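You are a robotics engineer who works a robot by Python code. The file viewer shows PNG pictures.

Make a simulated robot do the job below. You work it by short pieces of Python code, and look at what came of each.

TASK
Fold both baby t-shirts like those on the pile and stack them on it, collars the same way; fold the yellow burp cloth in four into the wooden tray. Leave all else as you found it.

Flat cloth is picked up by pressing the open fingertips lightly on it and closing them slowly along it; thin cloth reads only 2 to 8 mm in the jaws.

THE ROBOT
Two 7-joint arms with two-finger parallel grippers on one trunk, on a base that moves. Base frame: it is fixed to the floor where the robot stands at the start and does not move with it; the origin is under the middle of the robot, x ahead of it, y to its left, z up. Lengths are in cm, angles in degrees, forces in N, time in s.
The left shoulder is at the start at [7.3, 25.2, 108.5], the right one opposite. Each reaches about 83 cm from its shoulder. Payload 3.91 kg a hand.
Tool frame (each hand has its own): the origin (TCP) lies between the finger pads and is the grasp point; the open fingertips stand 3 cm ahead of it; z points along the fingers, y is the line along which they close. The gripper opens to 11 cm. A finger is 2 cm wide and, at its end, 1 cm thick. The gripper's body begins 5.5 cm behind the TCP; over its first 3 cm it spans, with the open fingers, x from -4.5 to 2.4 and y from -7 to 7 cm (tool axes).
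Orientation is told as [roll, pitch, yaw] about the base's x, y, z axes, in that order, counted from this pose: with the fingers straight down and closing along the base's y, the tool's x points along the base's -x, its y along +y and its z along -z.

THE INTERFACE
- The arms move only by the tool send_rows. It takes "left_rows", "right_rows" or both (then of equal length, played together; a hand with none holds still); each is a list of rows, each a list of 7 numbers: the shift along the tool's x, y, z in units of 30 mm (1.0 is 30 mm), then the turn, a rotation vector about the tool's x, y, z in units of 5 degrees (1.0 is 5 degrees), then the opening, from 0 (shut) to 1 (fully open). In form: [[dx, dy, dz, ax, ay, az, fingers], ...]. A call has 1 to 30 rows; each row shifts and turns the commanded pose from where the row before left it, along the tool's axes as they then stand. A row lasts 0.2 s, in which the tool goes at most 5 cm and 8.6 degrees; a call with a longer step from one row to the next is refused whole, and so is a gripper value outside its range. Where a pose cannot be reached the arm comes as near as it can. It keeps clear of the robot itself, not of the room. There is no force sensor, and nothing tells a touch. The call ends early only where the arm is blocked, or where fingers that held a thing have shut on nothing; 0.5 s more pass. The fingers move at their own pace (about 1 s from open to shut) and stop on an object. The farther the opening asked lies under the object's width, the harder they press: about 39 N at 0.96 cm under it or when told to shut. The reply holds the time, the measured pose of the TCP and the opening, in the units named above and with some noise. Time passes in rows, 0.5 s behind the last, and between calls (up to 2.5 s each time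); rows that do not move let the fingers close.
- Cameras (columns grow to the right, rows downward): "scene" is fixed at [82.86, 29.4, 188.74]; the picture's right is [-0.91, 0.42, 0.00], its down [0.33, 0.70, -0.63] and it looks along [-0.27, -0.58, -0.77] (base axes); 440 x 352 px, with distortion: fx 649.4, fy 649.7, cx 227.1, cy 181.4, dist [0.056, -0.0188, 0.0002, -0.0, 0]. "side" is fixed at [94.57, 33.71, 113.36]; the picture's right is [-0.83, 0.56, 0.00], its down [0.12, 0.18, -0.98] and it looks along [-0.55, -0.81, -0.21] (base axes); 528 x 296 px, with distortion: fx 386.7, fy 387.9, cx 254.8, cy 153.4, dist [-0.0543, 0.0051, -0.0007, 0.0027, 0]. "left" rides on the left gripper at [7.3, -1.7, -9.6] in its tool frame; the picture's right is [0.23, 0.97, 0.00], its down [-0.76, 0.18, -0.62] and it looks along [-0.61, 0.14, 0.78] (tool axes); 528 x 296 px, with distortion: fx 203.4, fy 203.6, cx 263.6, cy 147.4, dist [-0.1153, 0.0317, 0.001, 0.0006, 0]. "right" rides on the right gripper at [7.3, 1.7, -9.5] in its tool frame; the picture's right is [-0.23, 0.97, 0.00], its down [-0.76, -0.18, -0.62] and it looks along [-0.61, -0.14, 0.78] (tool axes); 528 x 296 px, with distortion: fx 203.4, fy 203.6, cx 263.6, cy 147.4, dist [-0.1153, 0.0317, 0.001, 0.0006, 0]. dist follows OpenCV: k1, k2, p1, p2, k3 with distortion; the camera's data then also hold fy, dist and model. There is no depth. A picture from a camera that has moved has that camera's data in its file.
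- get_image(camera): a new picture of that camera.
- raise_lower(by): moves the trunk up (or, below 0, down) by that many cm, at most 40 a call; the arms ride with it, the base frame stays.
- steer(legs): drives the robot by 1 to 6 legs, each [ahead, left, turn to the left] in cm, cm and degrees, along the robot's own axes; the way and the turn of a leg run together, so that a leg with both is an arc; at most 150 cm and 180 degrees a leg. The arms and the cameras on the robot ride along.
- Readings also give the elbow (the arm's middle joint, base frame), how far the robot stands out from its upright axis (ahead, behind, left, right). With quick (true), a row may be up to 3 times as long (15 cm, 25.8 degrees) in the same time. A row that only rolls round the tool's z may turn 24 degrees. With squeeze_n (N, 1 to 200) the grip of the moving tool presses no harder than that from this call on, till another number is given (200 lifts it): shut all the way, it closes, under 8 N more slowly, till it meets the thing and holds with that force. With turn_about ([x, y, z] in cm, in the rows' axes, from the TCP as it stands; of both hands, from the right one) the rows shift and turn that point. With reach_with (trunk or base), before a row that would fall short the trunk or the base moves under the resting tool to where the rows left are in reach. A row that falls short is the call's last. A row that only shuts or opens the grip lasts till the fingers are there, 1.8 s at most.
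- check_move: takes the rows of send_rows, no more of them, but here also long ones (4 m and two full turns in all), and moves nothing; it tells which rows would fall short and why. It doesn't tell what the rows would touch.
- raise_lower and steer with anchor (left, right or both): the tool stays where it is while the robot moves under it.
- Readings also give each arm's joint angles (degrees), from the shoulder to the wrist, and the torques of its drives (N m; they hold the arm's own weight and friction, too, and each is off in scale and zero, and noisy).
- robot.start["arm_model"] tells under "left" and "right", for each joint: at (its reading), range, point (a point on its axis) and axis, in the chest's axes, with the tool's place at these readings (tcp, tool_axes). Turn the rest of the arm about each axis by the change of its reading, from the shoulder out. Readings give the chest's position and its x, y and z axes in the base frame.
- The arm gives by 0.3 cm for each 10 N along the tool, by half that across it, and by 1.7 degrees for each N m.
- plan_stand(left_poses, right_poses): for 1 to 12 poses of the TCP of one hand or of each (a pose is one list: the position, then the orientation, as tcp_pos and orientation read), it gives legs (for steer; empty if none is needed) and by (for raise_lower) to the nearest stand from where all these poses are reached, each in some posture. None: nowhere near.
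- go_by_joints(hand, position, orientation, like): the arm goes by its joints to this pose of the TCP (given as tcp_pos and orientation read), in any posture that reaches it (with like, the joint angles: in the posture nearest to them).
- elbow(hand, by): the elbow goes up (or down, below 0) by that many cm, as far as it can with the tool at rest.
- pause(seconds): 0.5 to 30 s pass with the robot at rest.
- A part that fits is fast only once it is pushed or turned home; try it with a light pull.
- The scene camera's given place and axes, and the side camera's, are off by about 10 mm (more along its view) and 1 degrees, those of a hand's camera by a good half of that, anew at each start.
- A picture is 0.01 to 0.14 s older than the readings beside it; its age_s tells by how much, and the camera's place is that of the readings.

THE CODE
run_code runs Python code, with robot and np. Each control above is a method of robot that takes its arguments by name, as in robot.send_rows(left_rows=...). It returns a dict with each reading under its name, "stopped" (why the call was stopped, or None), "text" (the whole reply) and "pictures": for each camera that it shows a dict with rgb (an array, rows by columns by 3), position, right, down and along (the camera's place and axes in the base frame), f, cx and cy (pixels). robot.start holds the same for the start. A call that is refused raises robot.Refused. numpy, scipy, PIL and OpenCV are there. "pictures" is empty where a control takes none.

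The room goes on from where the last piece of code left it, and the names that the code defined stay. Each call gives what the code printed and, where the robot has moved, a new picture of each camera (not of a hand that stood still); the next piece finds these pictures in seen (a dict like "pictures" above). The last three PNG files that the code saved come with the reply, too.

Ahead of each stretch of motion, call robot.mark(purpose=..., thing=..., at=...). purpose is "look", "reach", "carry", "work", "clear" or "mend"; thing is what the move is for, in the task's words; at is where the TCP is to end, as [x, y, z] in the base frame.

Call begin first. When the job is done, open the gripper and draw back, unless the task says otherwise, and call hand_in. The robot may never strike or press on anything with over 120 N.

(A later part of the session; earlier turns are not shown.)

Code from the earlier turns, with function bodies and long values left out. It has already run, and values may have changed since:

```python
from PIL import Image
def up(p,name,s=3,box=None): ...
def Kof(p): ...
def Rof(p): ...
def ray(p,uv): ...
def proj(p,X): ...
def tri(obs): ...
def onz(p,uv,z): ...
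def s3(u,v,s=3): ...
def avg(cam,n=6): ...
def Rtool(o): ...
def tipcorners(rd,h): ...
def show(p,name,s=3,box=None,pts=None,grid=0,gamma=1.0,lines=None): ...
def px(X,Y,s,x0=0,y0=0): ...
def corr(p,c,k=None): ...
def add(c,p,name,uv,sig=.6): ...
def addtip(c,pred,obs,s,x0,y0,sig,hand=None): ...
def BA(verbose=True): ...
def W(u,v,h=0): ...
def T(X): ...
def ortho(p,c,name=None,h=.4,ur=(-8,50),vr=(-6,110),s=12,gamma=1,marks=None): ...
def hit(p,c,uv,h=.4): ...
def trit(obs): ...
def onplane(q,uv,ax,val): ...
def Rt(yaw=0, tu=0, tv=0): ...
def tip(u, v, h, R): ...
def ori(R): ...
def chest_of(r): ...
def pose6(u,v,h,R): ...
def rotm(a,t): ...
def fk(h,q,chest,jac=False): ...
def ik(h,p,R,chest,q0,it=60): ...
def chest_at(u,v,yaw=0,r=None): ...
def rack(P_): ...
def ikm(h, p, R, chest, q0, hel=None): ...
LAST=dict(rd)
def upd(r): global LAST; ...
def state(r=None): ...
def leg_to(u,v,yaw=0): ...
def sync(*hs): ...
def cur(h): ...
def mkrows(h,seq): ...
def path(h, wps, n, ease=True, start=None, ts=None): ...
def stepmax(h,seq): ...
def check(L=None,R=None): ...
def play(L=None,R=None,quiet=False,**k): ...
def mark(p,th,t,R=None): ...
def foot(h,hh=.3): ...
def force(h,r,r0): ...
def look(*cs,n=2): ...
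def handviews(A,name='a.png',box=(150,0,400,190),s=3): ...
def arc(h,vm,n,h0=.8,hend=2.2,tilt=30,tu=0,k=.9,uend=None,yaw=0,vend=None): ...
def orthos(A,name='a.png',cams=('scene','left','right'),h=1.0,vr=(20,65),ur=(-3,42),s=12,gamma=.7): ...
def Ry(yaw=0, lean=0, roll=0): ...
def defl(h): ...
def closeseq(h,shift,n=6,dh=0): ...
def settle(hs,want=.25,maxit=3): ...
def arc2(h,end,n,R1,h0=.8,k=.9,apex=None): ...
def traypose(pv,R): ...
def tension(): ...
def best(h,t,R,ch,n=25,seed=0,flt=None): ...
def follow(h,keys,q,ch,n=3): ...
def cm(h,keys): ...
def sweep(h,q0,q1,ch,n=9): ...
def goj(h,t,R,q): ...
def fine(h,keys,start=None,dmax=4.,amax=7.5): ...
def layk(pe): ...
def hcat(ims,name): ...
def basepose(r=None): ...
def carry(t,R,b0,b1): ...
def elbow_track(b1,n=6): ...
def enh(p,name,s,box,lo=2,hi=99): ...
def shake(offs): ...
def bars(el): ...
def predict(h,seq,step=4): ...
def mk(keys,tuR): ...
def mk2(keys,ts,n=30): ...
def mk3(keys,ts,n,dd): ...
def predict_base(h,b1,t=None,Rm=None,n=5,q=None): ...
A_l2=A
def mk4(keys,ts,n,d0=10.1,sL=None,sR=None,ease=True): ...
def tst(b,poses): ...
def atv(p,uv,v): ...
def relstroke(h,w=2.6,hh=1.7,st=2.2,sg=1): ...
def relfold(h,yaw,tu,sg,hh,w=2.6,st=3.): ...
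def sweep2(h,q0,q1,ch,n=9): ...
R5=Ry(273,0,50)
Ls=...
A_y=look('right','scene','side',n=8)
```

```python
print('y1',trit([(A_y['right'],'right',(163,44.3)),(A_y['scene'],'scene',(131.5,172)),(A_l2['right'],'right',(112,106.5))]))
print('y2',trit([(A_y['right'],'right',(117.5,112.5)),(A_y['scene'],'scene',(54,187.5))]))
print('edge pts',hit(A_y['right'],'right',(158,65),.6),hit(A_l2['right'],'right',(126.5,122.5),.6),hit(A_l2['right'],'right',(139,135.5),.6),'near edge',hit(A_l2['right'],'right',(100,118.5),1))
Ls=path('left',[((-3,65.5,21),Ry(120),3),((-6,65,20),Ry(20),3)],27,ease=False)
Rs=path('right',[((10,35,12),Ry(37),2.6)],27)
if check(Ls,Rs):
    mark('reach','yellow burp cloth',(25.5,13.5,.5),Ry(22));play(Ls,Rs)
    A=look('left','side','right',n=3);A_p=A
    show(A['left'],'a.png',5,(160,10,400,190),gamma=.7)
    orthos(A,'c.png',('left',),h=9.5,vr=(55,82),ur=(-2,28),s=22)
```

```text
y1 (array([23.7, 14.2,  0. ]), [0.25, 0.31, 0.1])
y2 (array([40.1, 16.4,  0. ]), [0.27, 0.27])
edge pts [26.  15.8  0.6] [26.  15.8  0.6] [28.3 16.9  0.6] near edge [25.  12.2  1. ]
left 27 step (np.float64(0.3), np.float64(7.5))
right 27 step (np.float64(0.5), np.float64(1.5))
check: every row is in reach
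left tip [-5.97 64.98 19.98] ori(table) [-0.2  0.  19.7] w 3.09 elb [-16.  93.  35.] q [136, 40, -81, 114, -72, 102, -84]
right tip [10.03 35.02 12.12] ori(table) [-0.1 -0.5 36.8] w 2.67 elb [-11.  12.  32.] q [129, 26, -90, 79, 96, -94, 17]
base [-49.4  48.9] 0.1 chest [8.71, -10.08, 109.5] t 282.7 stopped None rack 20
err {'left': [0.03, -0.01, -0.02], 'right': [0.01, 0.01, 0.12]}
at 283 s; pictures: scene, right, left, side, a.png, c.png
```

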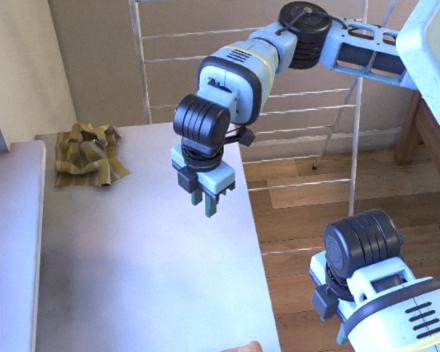

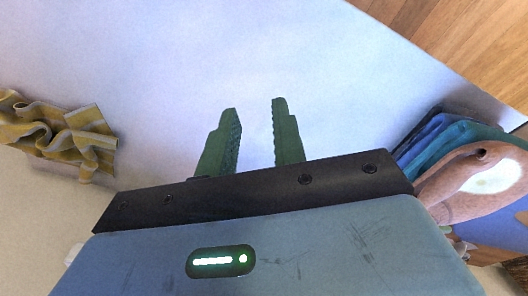

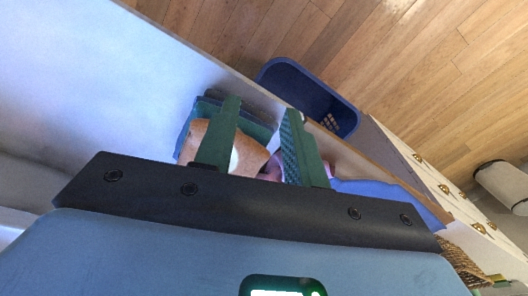

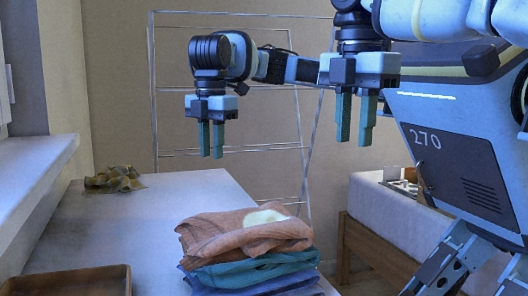

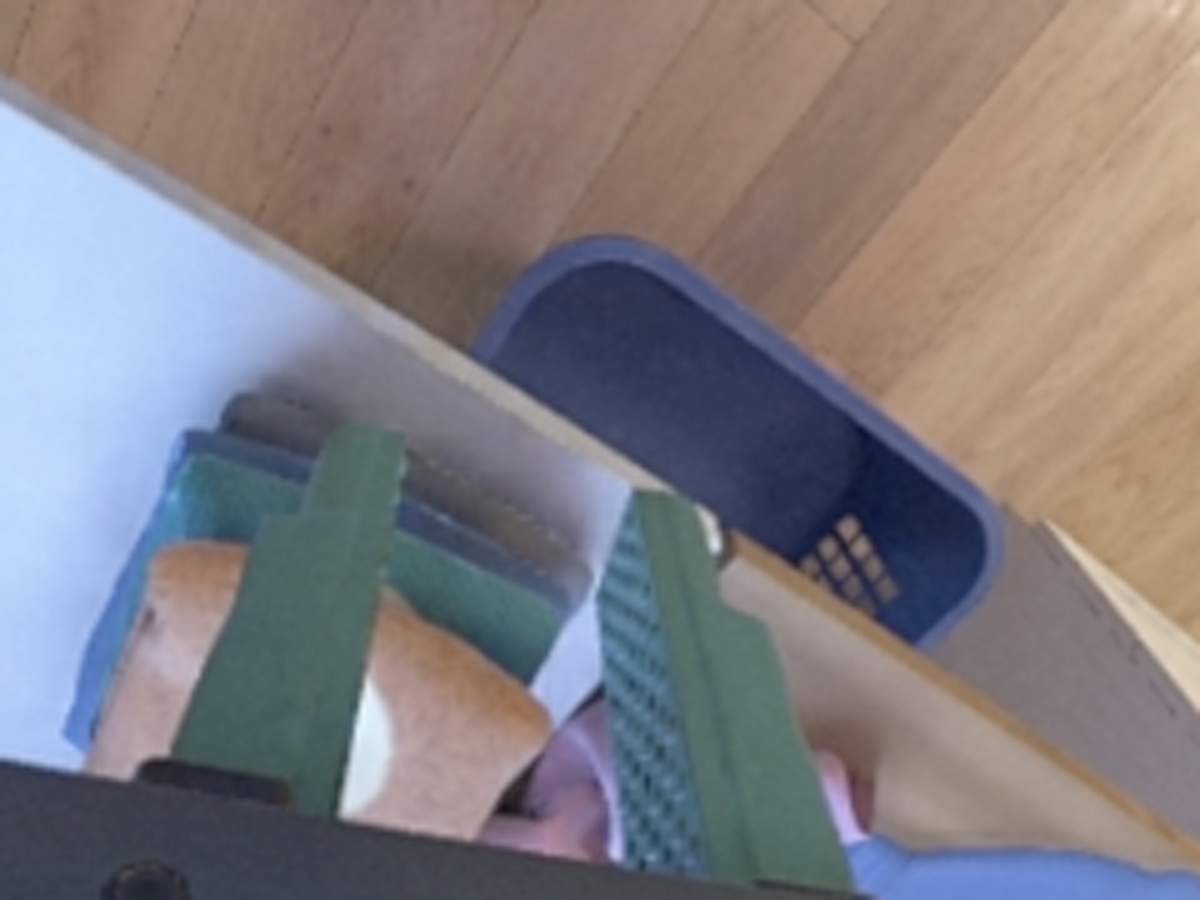

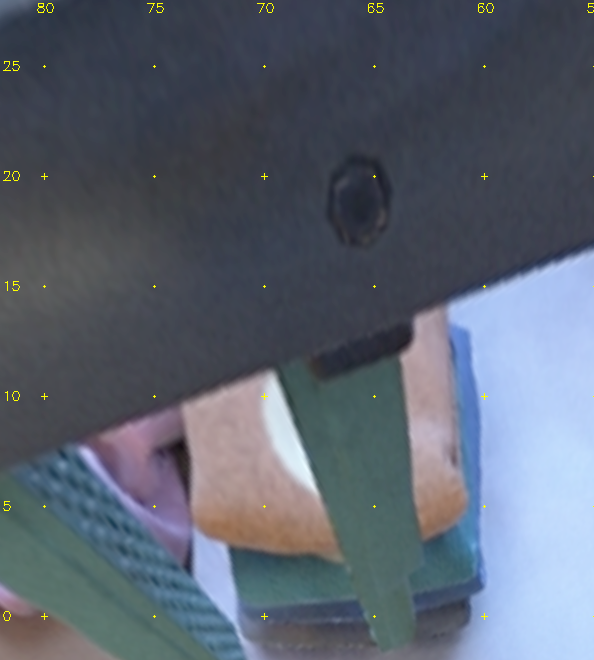

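```python
b0=basepose();b1=np.array([-31,45.5,-15.])
for s in np.linspace(0,1,5):
    b=b0+(b1-b0)*s;e,_=carry(T(LAST['right_elbow']),np.eye(3),b0,b);print(e.round(),bars(W(*e)),carry(cur('right')[0],np.eye(3),b0,b)[0].round(1),carry(cur('left')[0],np.eye(3),b0,b)[0].round(1))
r=upd(robot.steer(legs=[leg_to(*b1)]));sync();state();print(bars(LAST['right_elbow']))
A=look('left','side','right','scene',n=3);A_p2=A
show(A['left'],'a.png',5,(290,0,528,190),gamma=.7)
show(A['right'],'b.png',4,(60,0,360,190),None,20,gamma=.7)
Image.fromarray(np.hstack([ortho(A['left'],'left',None,9.5,(-2,28),(55,82),22,.8),ortho(A['right'],'right',None,.5,(15,45),(-5,25),22,.8)])).save('c.png')
```

```text
[-11.  12.  32.] 21.4 [10. 35. 12.] [-6. 65. 20.]
[-9.  9. 32.] 19.2 [13.6 30.3 12. ] [-0.4 61.2 20. ]
[-7.  6. 32.] 17.3 [16.9 25.6 12. ] [ 5.  57.4 20. ]
[-5.  3. 32.] 16.0 [19.9 21.  12. ] [10.1 53.6 20. ]
[-3. -0. 32.] 15.1 [22.8 16.6 12. ] [15.1 49.7 20. ]
left tip [15.29 49.49 19.94] ori(table) [-0.2 -0.   4.5] w 3.09 elb [14. 80. 35.] q [136, 40, -81, 114, -72, 102, -83]
right tip [22.71 16.36 12.04] ori(table) [-0.1 -0.5 21.4] w 2.67 elb [-3. -0. 31.] q [129, 26, -90, 79, 96, -94, 17]
base [-30.4  45.7] -15.5 chest [24.66, -20.38, 109.5] t 284.6 stopped None rack 8
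15.2
at 285 s; pictures: scene, right, left, side, a.png, b.png, c.png
```

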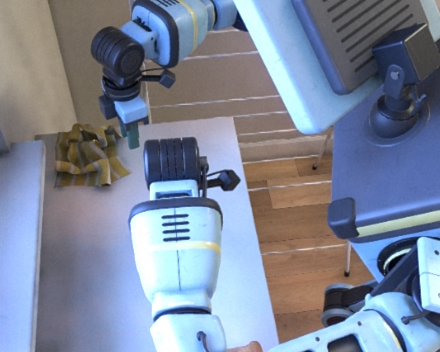

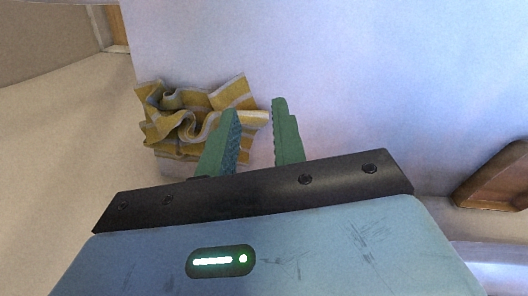

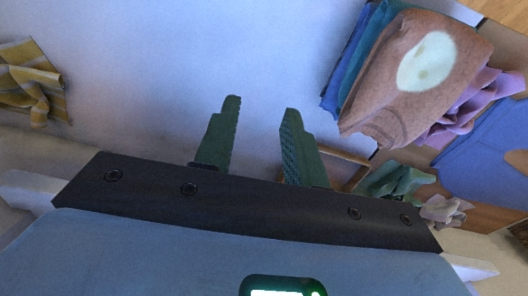

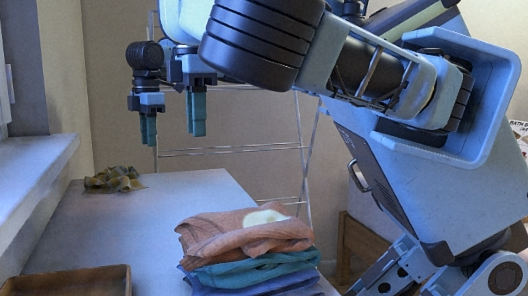

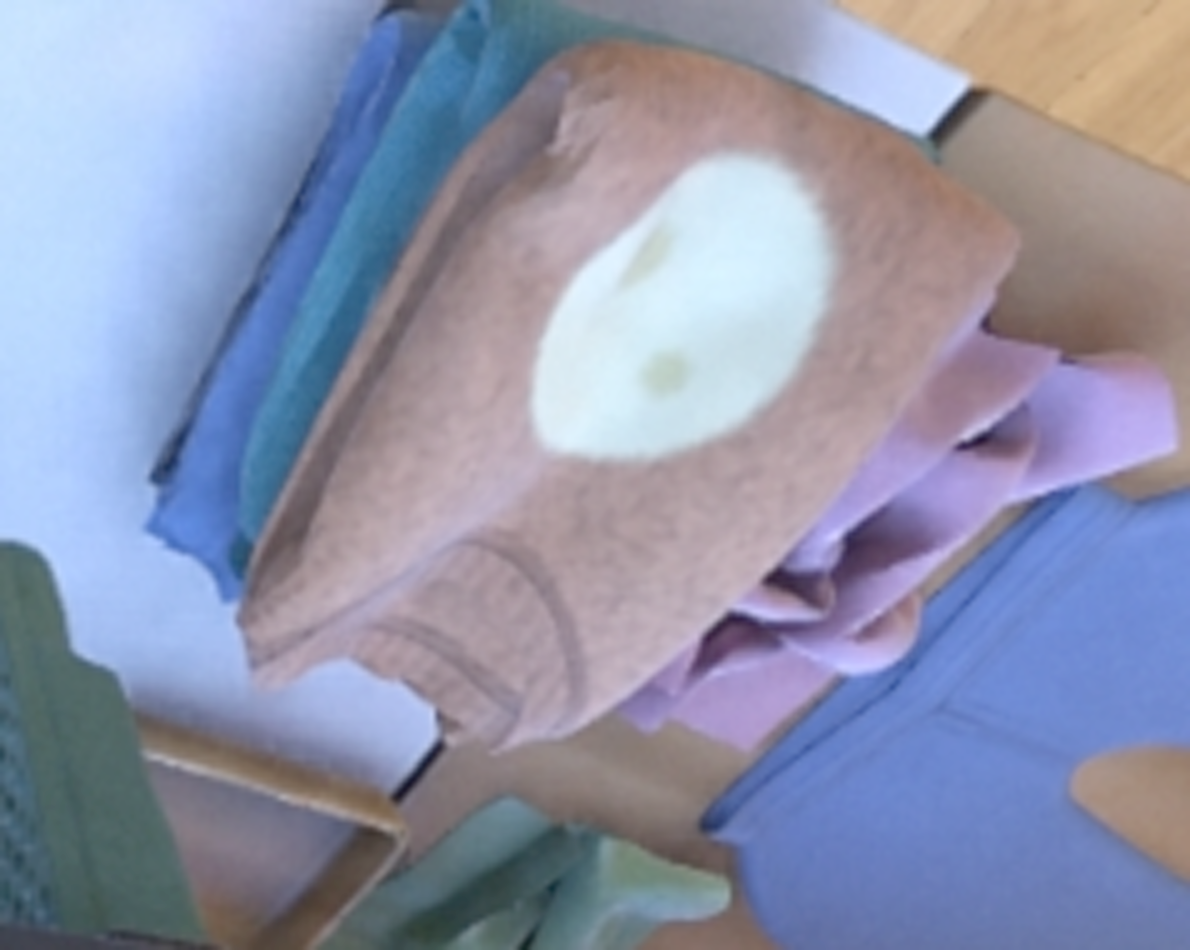

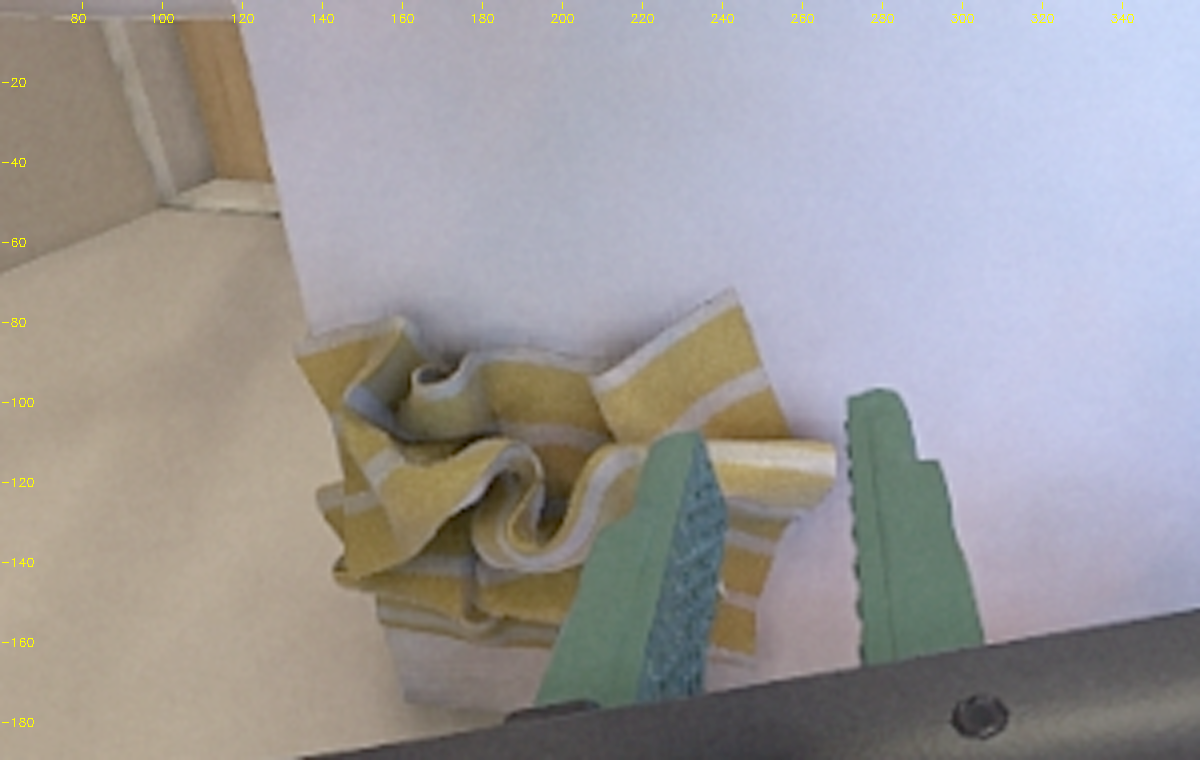

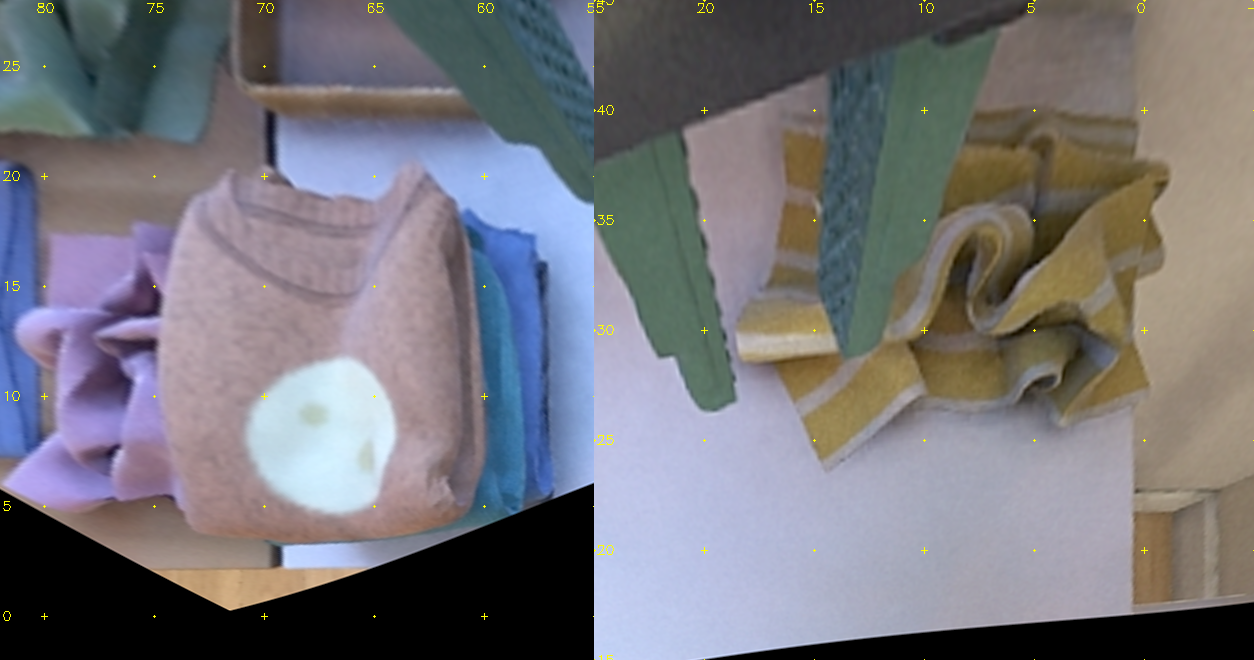

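```python
RR=Ry(26)
Rs=path('right',[((25.4,14.2,4),RR,2.3),((25.9,13.7,.15),RR,2.3)],9)
predict('right',Rs,3)
if check(None,Rs):
    mark('reach','yellow burp cloth',Rs[-1][0],RR);play(None,Rs);print(defl('right'))
    A=look('right',n=3);show(A['right'],'a.png',6,(170,30,340,180),gamma=.6)
```

```text
right [([-3, 0, 30], 14.8), ([-2, 1, 27], 14.5), ([-2, 1, 25], 14.5)]
right 9 step (np.float64(1.7), np.float64(0.9))
check: every row is in reach
left tip [15.22 49.52 19.97] ori(table) [-0.2 -0.   4.5] w 3.09 elb [14. 80. 35.] q [136, 40, -81, 114, -72, 102, -83]
right tip [25.9  13.72  0.5 ] ori(table) [-0.2 -0.1 25.9] w 2.07 elb [-2.  1. 26.] q [118, 23, -94, 68, 89, -84, 4]
base [-30.4  45.7] -15.5 chest [24.59, -20.31, 109.55] t 286.9 stopped None rack 12
err {'left': [-0.07, 0.03, 0.03], 'right': [-0.01, 0.03, 0.35]}
0.35
at 287 s; pictures: scene, right, side, a.png
```

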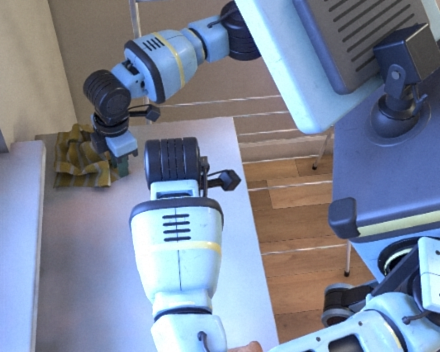

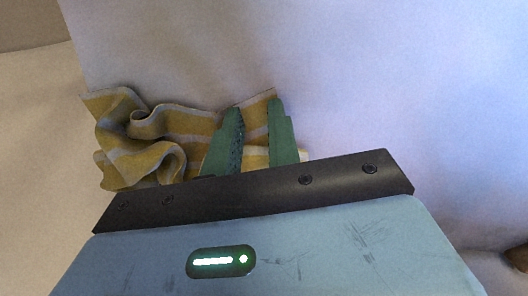

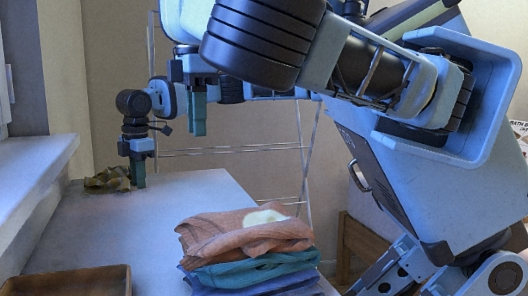

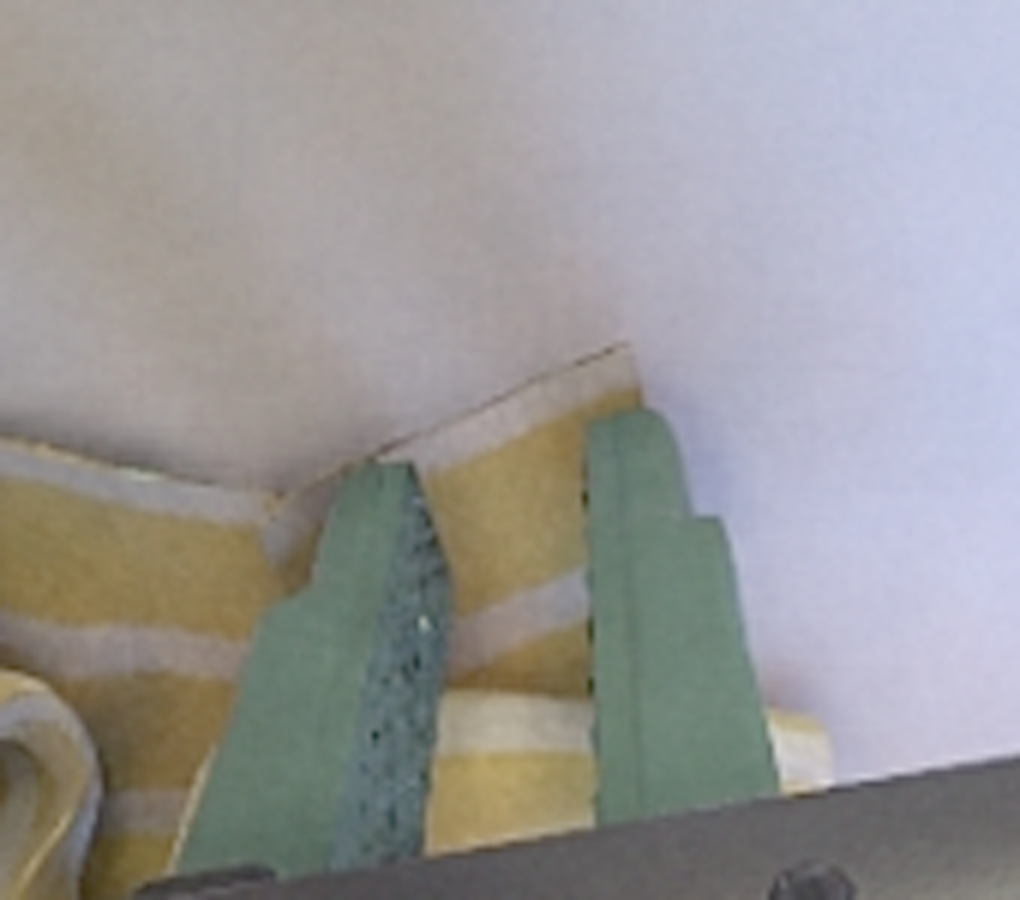

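```python
mark('work','yellow burp cloth',(5,31,2),Ry(0))
play(None,closeseq('right',-.6,6,.1),quiet=True);print(LAST['right_grip_width'])
if LAST['right_grip_width']>.08:
    Rs=path('right',[((24,16,2),Ry(22),0),((15,25,2.2),Ry(10),0),((5,31,2.2),Ry(0),0)],18)
    Ls=path('left',[((21,52,16),Ry(0),2.3)],18)
    predict('right',Rs,3)
    if check(Ls,Rs):
        play(Ls,Rs)
        A=look('left','right','scene','side',n=3)
        orthos(A,'a.png',('scene','left','right'),h=.6,vr=(3,45),ur=(-3,42),s=13)
        show(A['scene'],'b.png',5,(60,110,280,260),None,20,gamma=.7)
```

```text
0.0
at 288 s; pictures: scene, right, side
```

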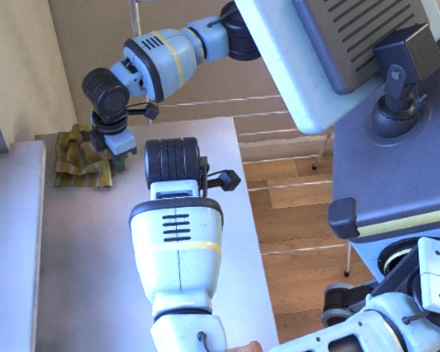

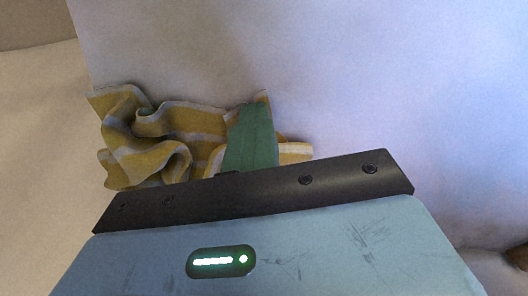

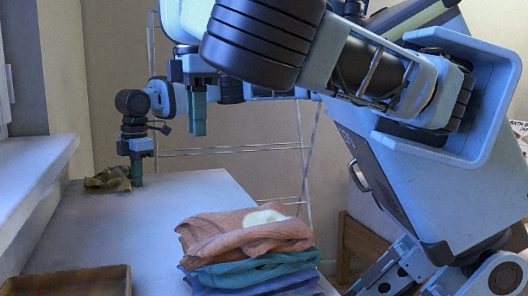

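```python
state();A=look('right','scene',n=5);show(A['right'],'a.png',8,(190,60,330,180),gamma=.6);show(A['scene'],'b.png',12,(80,130,150,195),gamma=.6)
```

```text
left tip [15.25 49.54 19.97] ori(table) [-0.2 -0.   4.5] w 3.09 elb [14. 80. 35.] q [136, 40, -81, 114, -72, 102, -83]
right tip [26.12 13.22  0.51] ori(table) [-0.  -0.1 26.1] w 0.0 elb [-2.  1. 25.] q [118, 23, -94, 67, 90, -84, 3]
base [-30.4  45.7] -15.5 chest [24.61, -20.31, 109.54] t 288.4 stopped None rack 12
at 288 s; pictures: a.png, b.png
```

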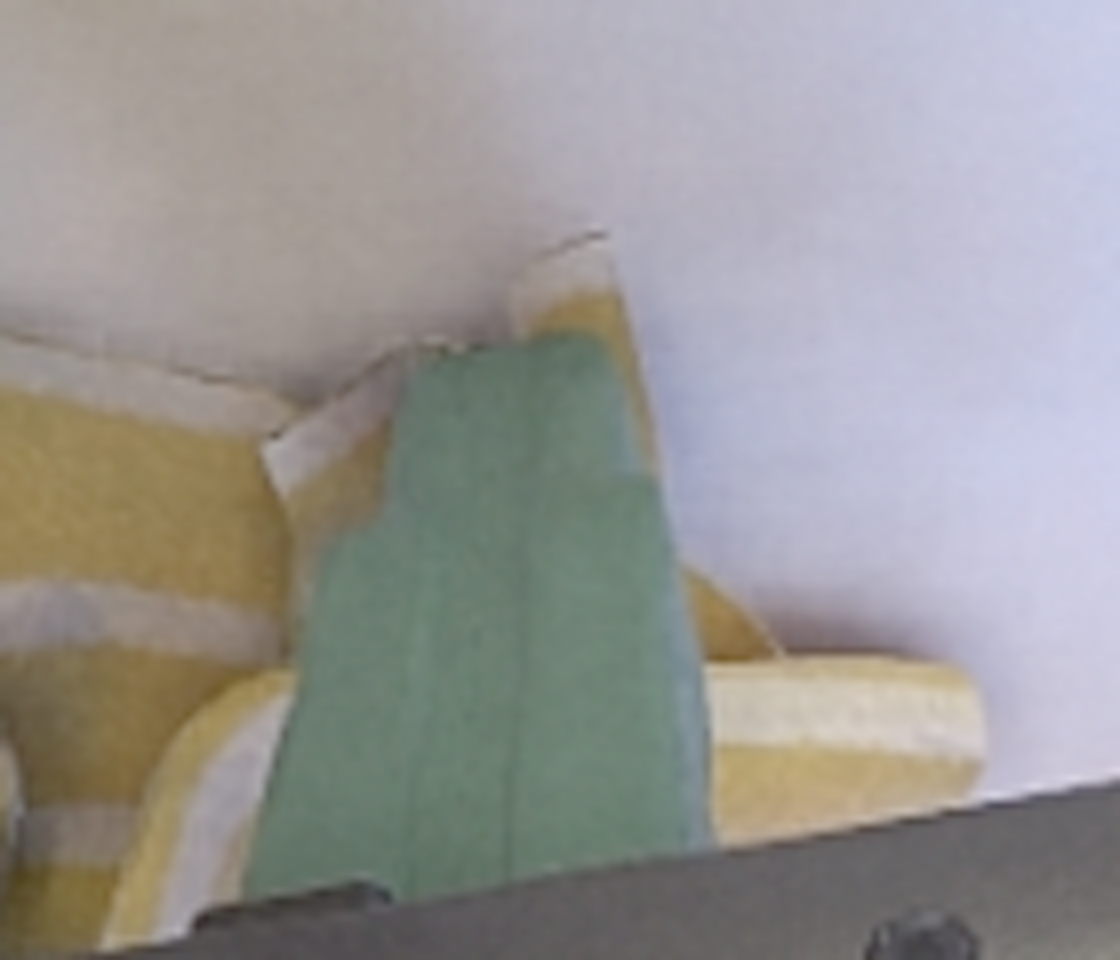

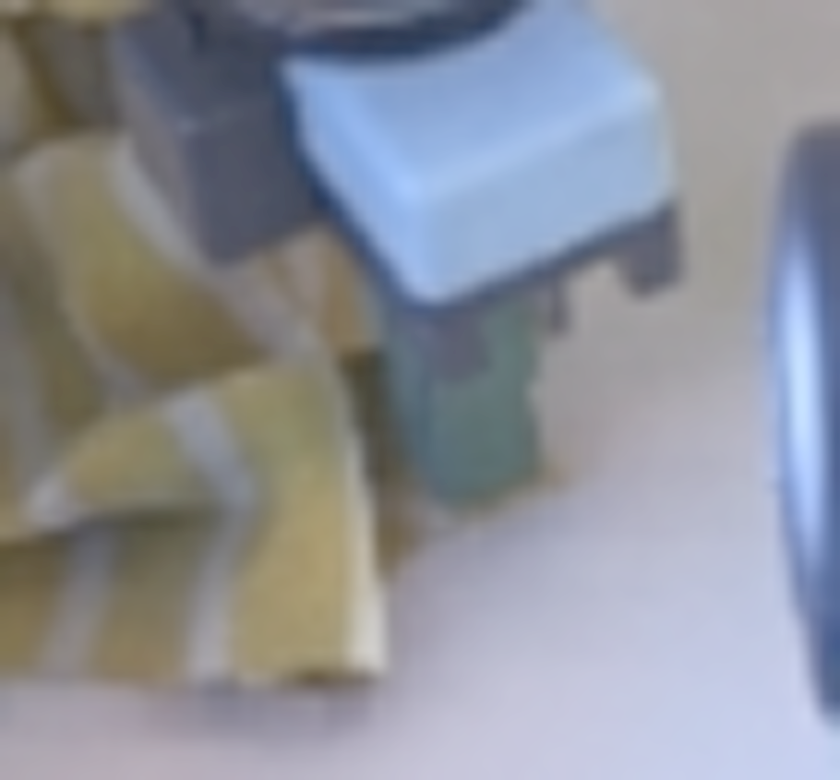

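```python
Rs=path('right',[((23,16.5,2.2),Ry(22),0)],4)
play(None,Rs)
A=look('right','scene',n=3);show(A['right'],'a.png',5,(120,40,360,190),gamma=.6);show(A['scene'],'b.png',8,(50,115,170,210),gamma=.6)
```

```text
left tip [15.28 49.51 19.97] ori(table) [-0.2 -0.   4.5] w 3.09 elb [14. 79. 35.] q [136, 40, -81, 114, -71, 102, -83]
right tip [22.97 16.52  2.23] ori(table) [ 0.   0.1 22. ] w 0.0 elb [-3. -0. 27.] q [120, 25, -95, 79, 91, -85, 16]
base [-30.4  45.7] -15.5 chest [24.65, -20.34, 109.42] t 289.7 stopped None rack 10
err {'left': [-0.02, 0.02, 0.03], 'right': [-0.02, 0.02, 0.03]}
at 290 s; pictures: scene, right, side, a.png, b.png
```

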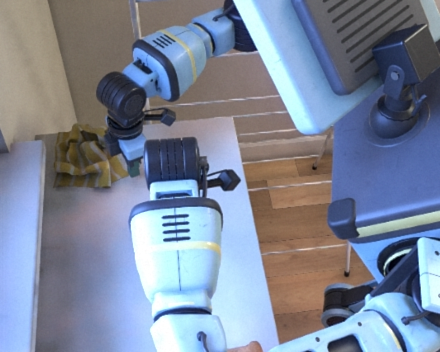

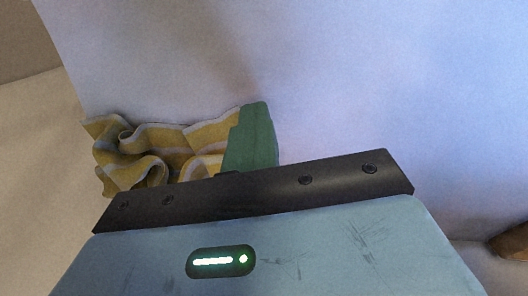

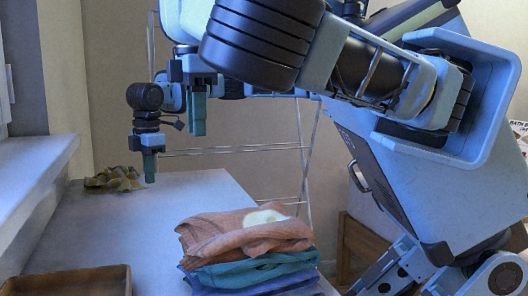

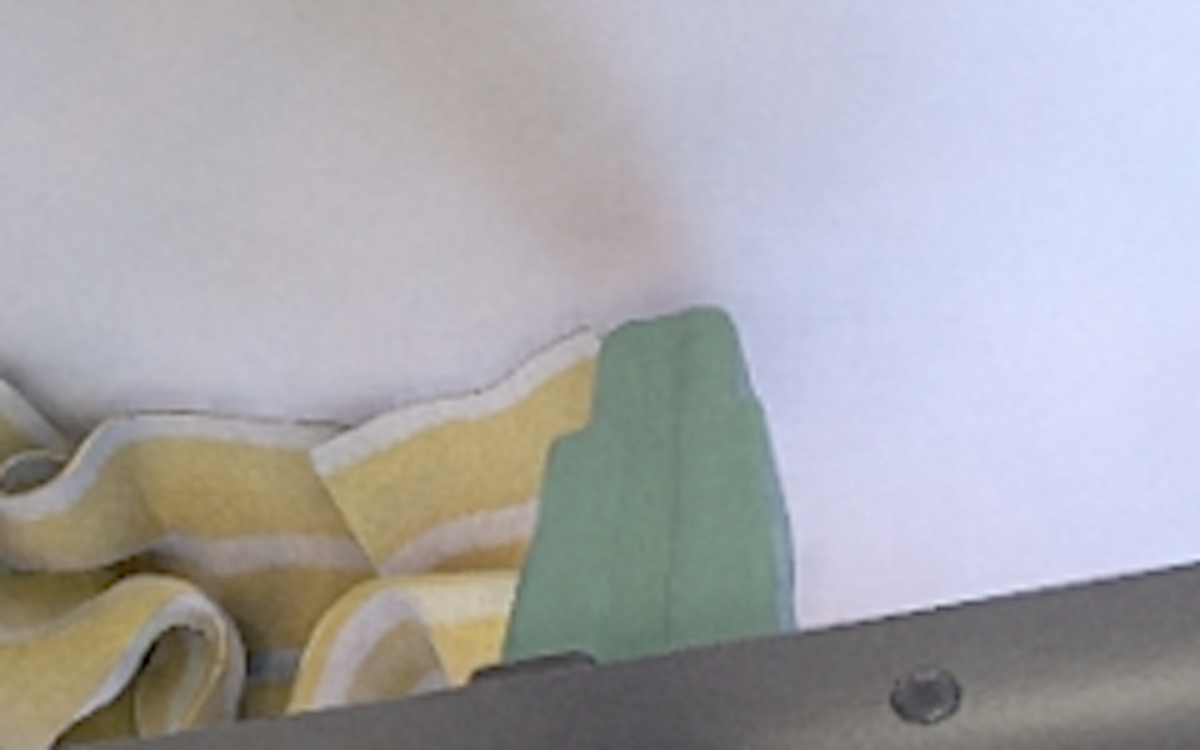

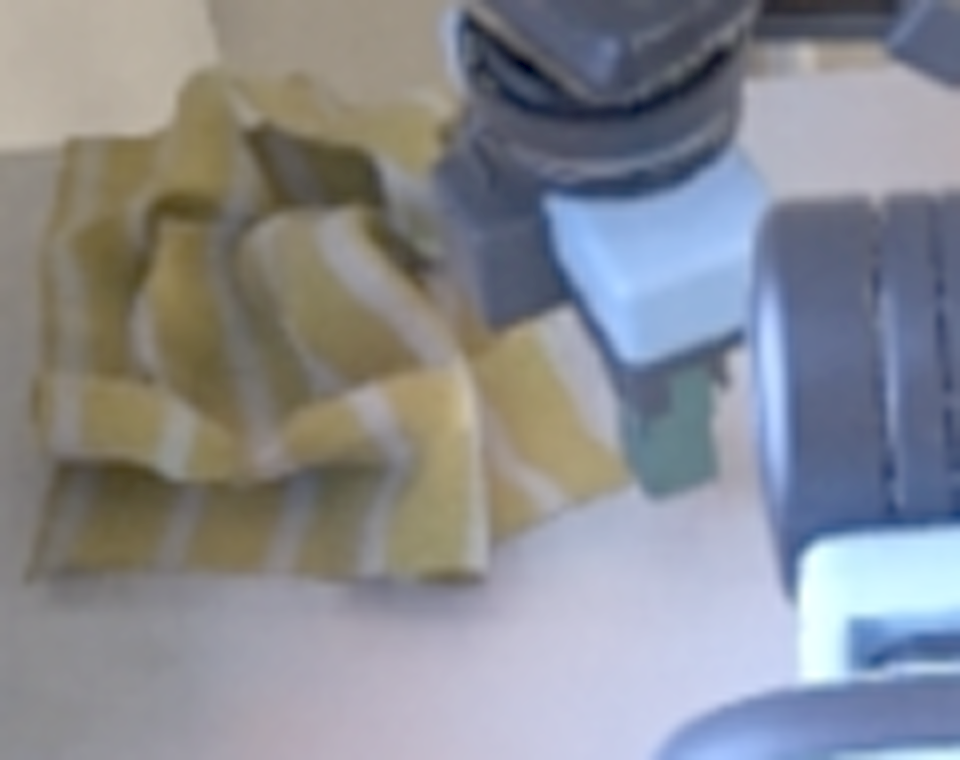

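```python
print(hit(A['scene'],'scene',(129.5,174.5),.3),hit(A['scene'],'scene',(120,178),.3),hit(A['scene'],'scene',(112,182),.3),hit(A['right'],'right',(238,105),.3),hit(A['right'],'right',(183,131),1))
RR=Ry(26);n_=np.array([.44,-.9]);Pp=np.array([25.35,15.35]);c_=Pp+n_*(.7+1.8);print(c_)
Rs=path('right',[((c_[0]-.6,c_[1]+.8,2.4),RR,3.6),((c_[0],c_[1],.15),RR,3.6)],8,ts=[0,5,8])
mark('mend','yellow burp cloth',Rs[-1][0],RR);play(None,Rs);print(defl('right'))
A=look('right',n=3);show(A['right'],'a.png',6,(170,30,340,180),gamma=.6)
```

```text
[24.4 14.8  0.3] [26.5 15.5  0.3] [28.2 16.4  0.3] [23.4 15.   0.3] [26.2 10.3  1. ]
[26.45 13.1 ]
left tip [15.2  49.56 19.99] ori(table) [-0.2 -0.   4.5] w 3.09 elb [14. 80. 35.] q [136, 40, -81, 114, -72, 102, -83]
right tip [26.4  13.12  0.61] ori(table) [-0.2 -0.1 26. ] w 3.58 elb [-2.  1. 25.] q [118, 22, -94, 66, 90, -85, 2]
base [-30.4  45.7] -15.5 chest [24.62, -20.28, 109.43] t 291.6 stopped None rack 12
err {'left': [-0.09, 0.06, 0.05], 'right': [-0.06, 0.02, 0.46]}
0.46
at 292 s; pictures: scene, right, side, a.png
```

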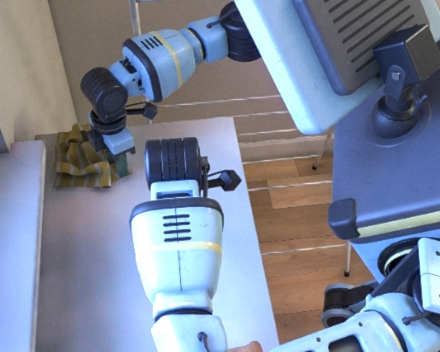

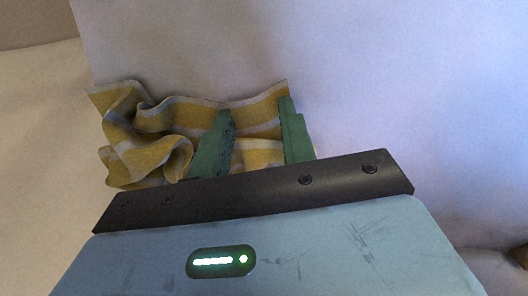

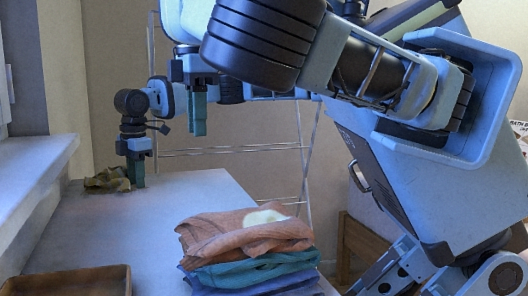

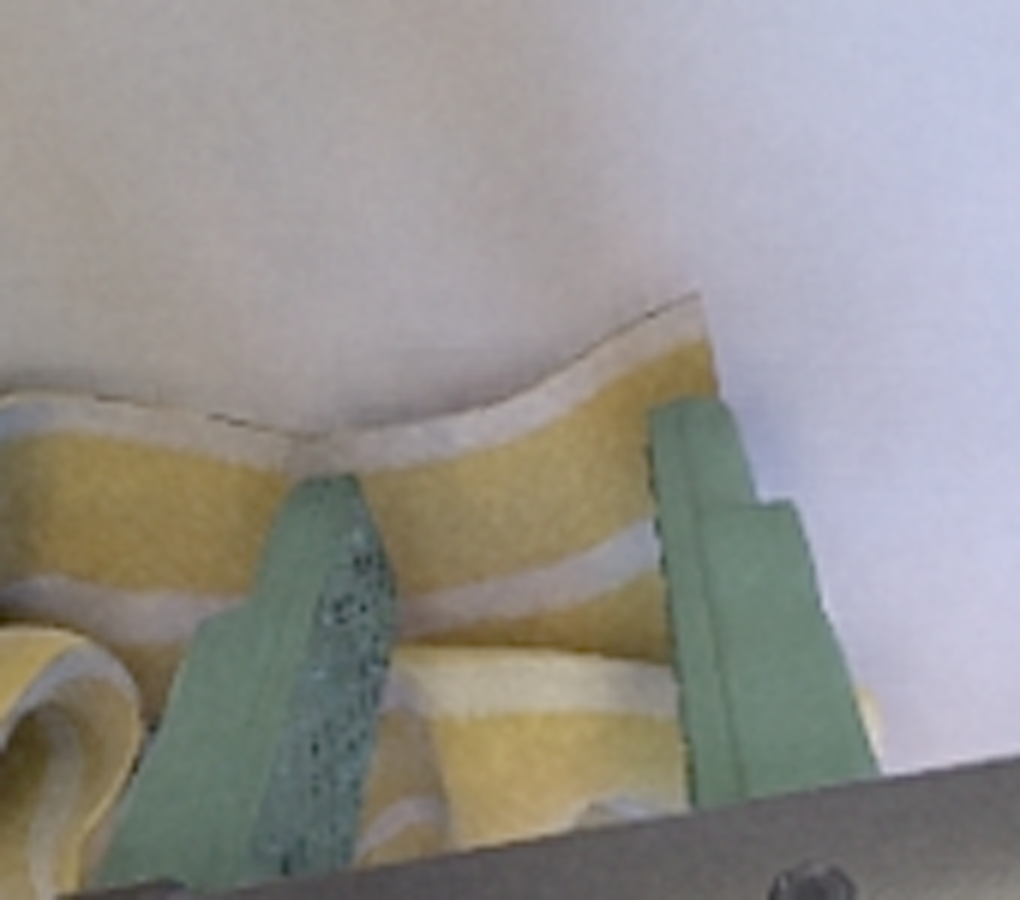

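```python
play(None,closeseq('right',-.5,9,.22))
A=look('right',n=3);show(A['right'],'a.png',7,(180,50,330,180),gamma=.6)
```

```text
left tip [15.23 49.53 19.97] ori(table) [-0.2 -0.   4.5] w 3.09 elb [14. 79. 35.] q [136, 40, -81, 114, -72, 102, -83]
right tip [26.69 12.59  0.63] ori(table) [ 0.1  0.1 26.1] w 0.21 elb [-2.  1. 25.] q [118, 22, -93, 64, 90, -85, 1]
base [-30.4  45.7] -15.5 chest [24.64, -20.32, 109.42] t 294.6 stopped None rack 12
err {'left': [-0.06, 0.03, 0.03], 'right': [0.03, -0.06, 0.26]}
at 295 s; pictures: scene, right, side, a.png
```

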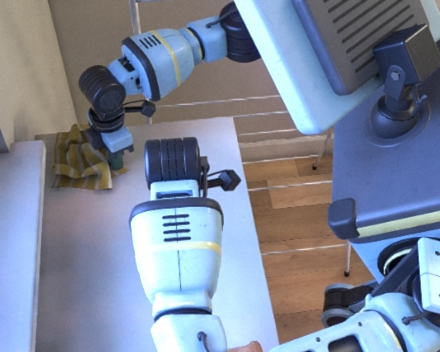

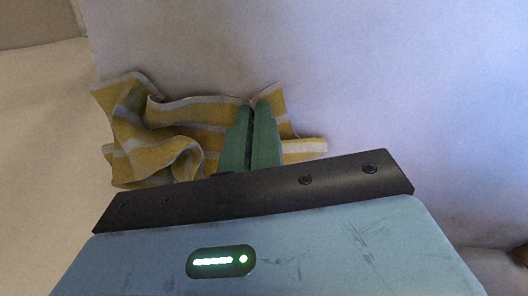

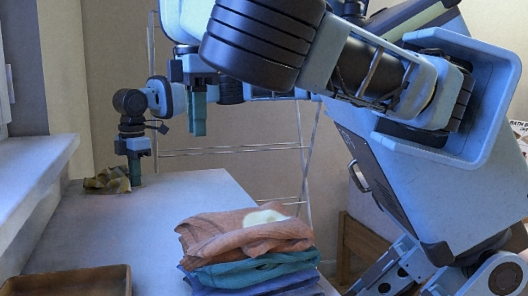

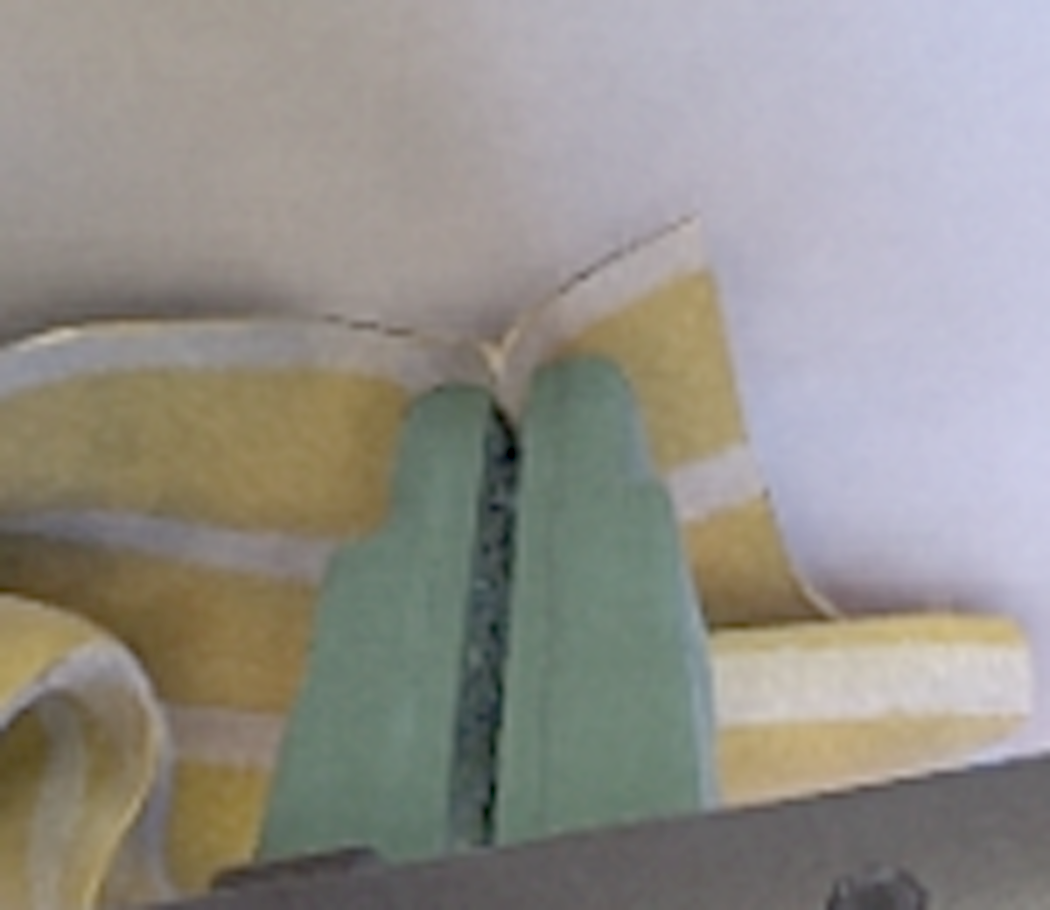

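```python
mark('work','yellow burp cloth',(5,31,2),Ry(0))
Rs=path('right',[((24.5,15.5,2),Ry(22),0),((15,25,2.2),Ry(10),0),((5,31,2.2),Ry(0),0)],18)
Ls=path('left',[((21,53,16),Ry(0),3.6)],18)
predict('right',Rs,3)
if check(Ls,Rs):
    play(Ls,Rs)
    A=look('left','right','scene','side',n=3)
    orthos(A,'a.png',('scene','left','right'),h=.6,vr=(3,45),ur=(-3,42),s=13)
    show(A['scene'],'b.png',5,(60,110,280,260),None,20,gamma=.7)
```

```text
right [([-2, 1, 26], 14.2), ([-3, 0, 26], 13.6), ([-3, 0, 26], 13.5), ([-3, 0, 26], 13.7), ([-2, 1, 26], 14.1), ([-2, 1, 26], 14.6)]
left 18 step (np.float64(0.5), np.float64(0.3))
right 18 step (np.float64(2.0), np.float64(1.8))
check: every row is in reach
left tip [20.87 53.01 15.99] ori(table) [ 0.  -0.2  0.2] w 3.7 elb [13. 82. 32.] q [130, 46, -83, 110, -79, 101, -99]
right tip [ 5.   30.92  2.28] ori(table) [ 0.  -0.1 -0.1] w 0.21 elb [-2.  1. 26.] q [120, 23, -94, 120, 87, -86, 82]
base [-30.4  45.7] -15.5 chest [24.68, -20.36, 109.43] t 299.2 stopped None rack 12
err {'left': [-0.14, 0.01, -0.01], 'right': [-0.0, -0.08, 0.08]}
at 299 s; pictures: scene, right, left, side, a.png, b.png
```

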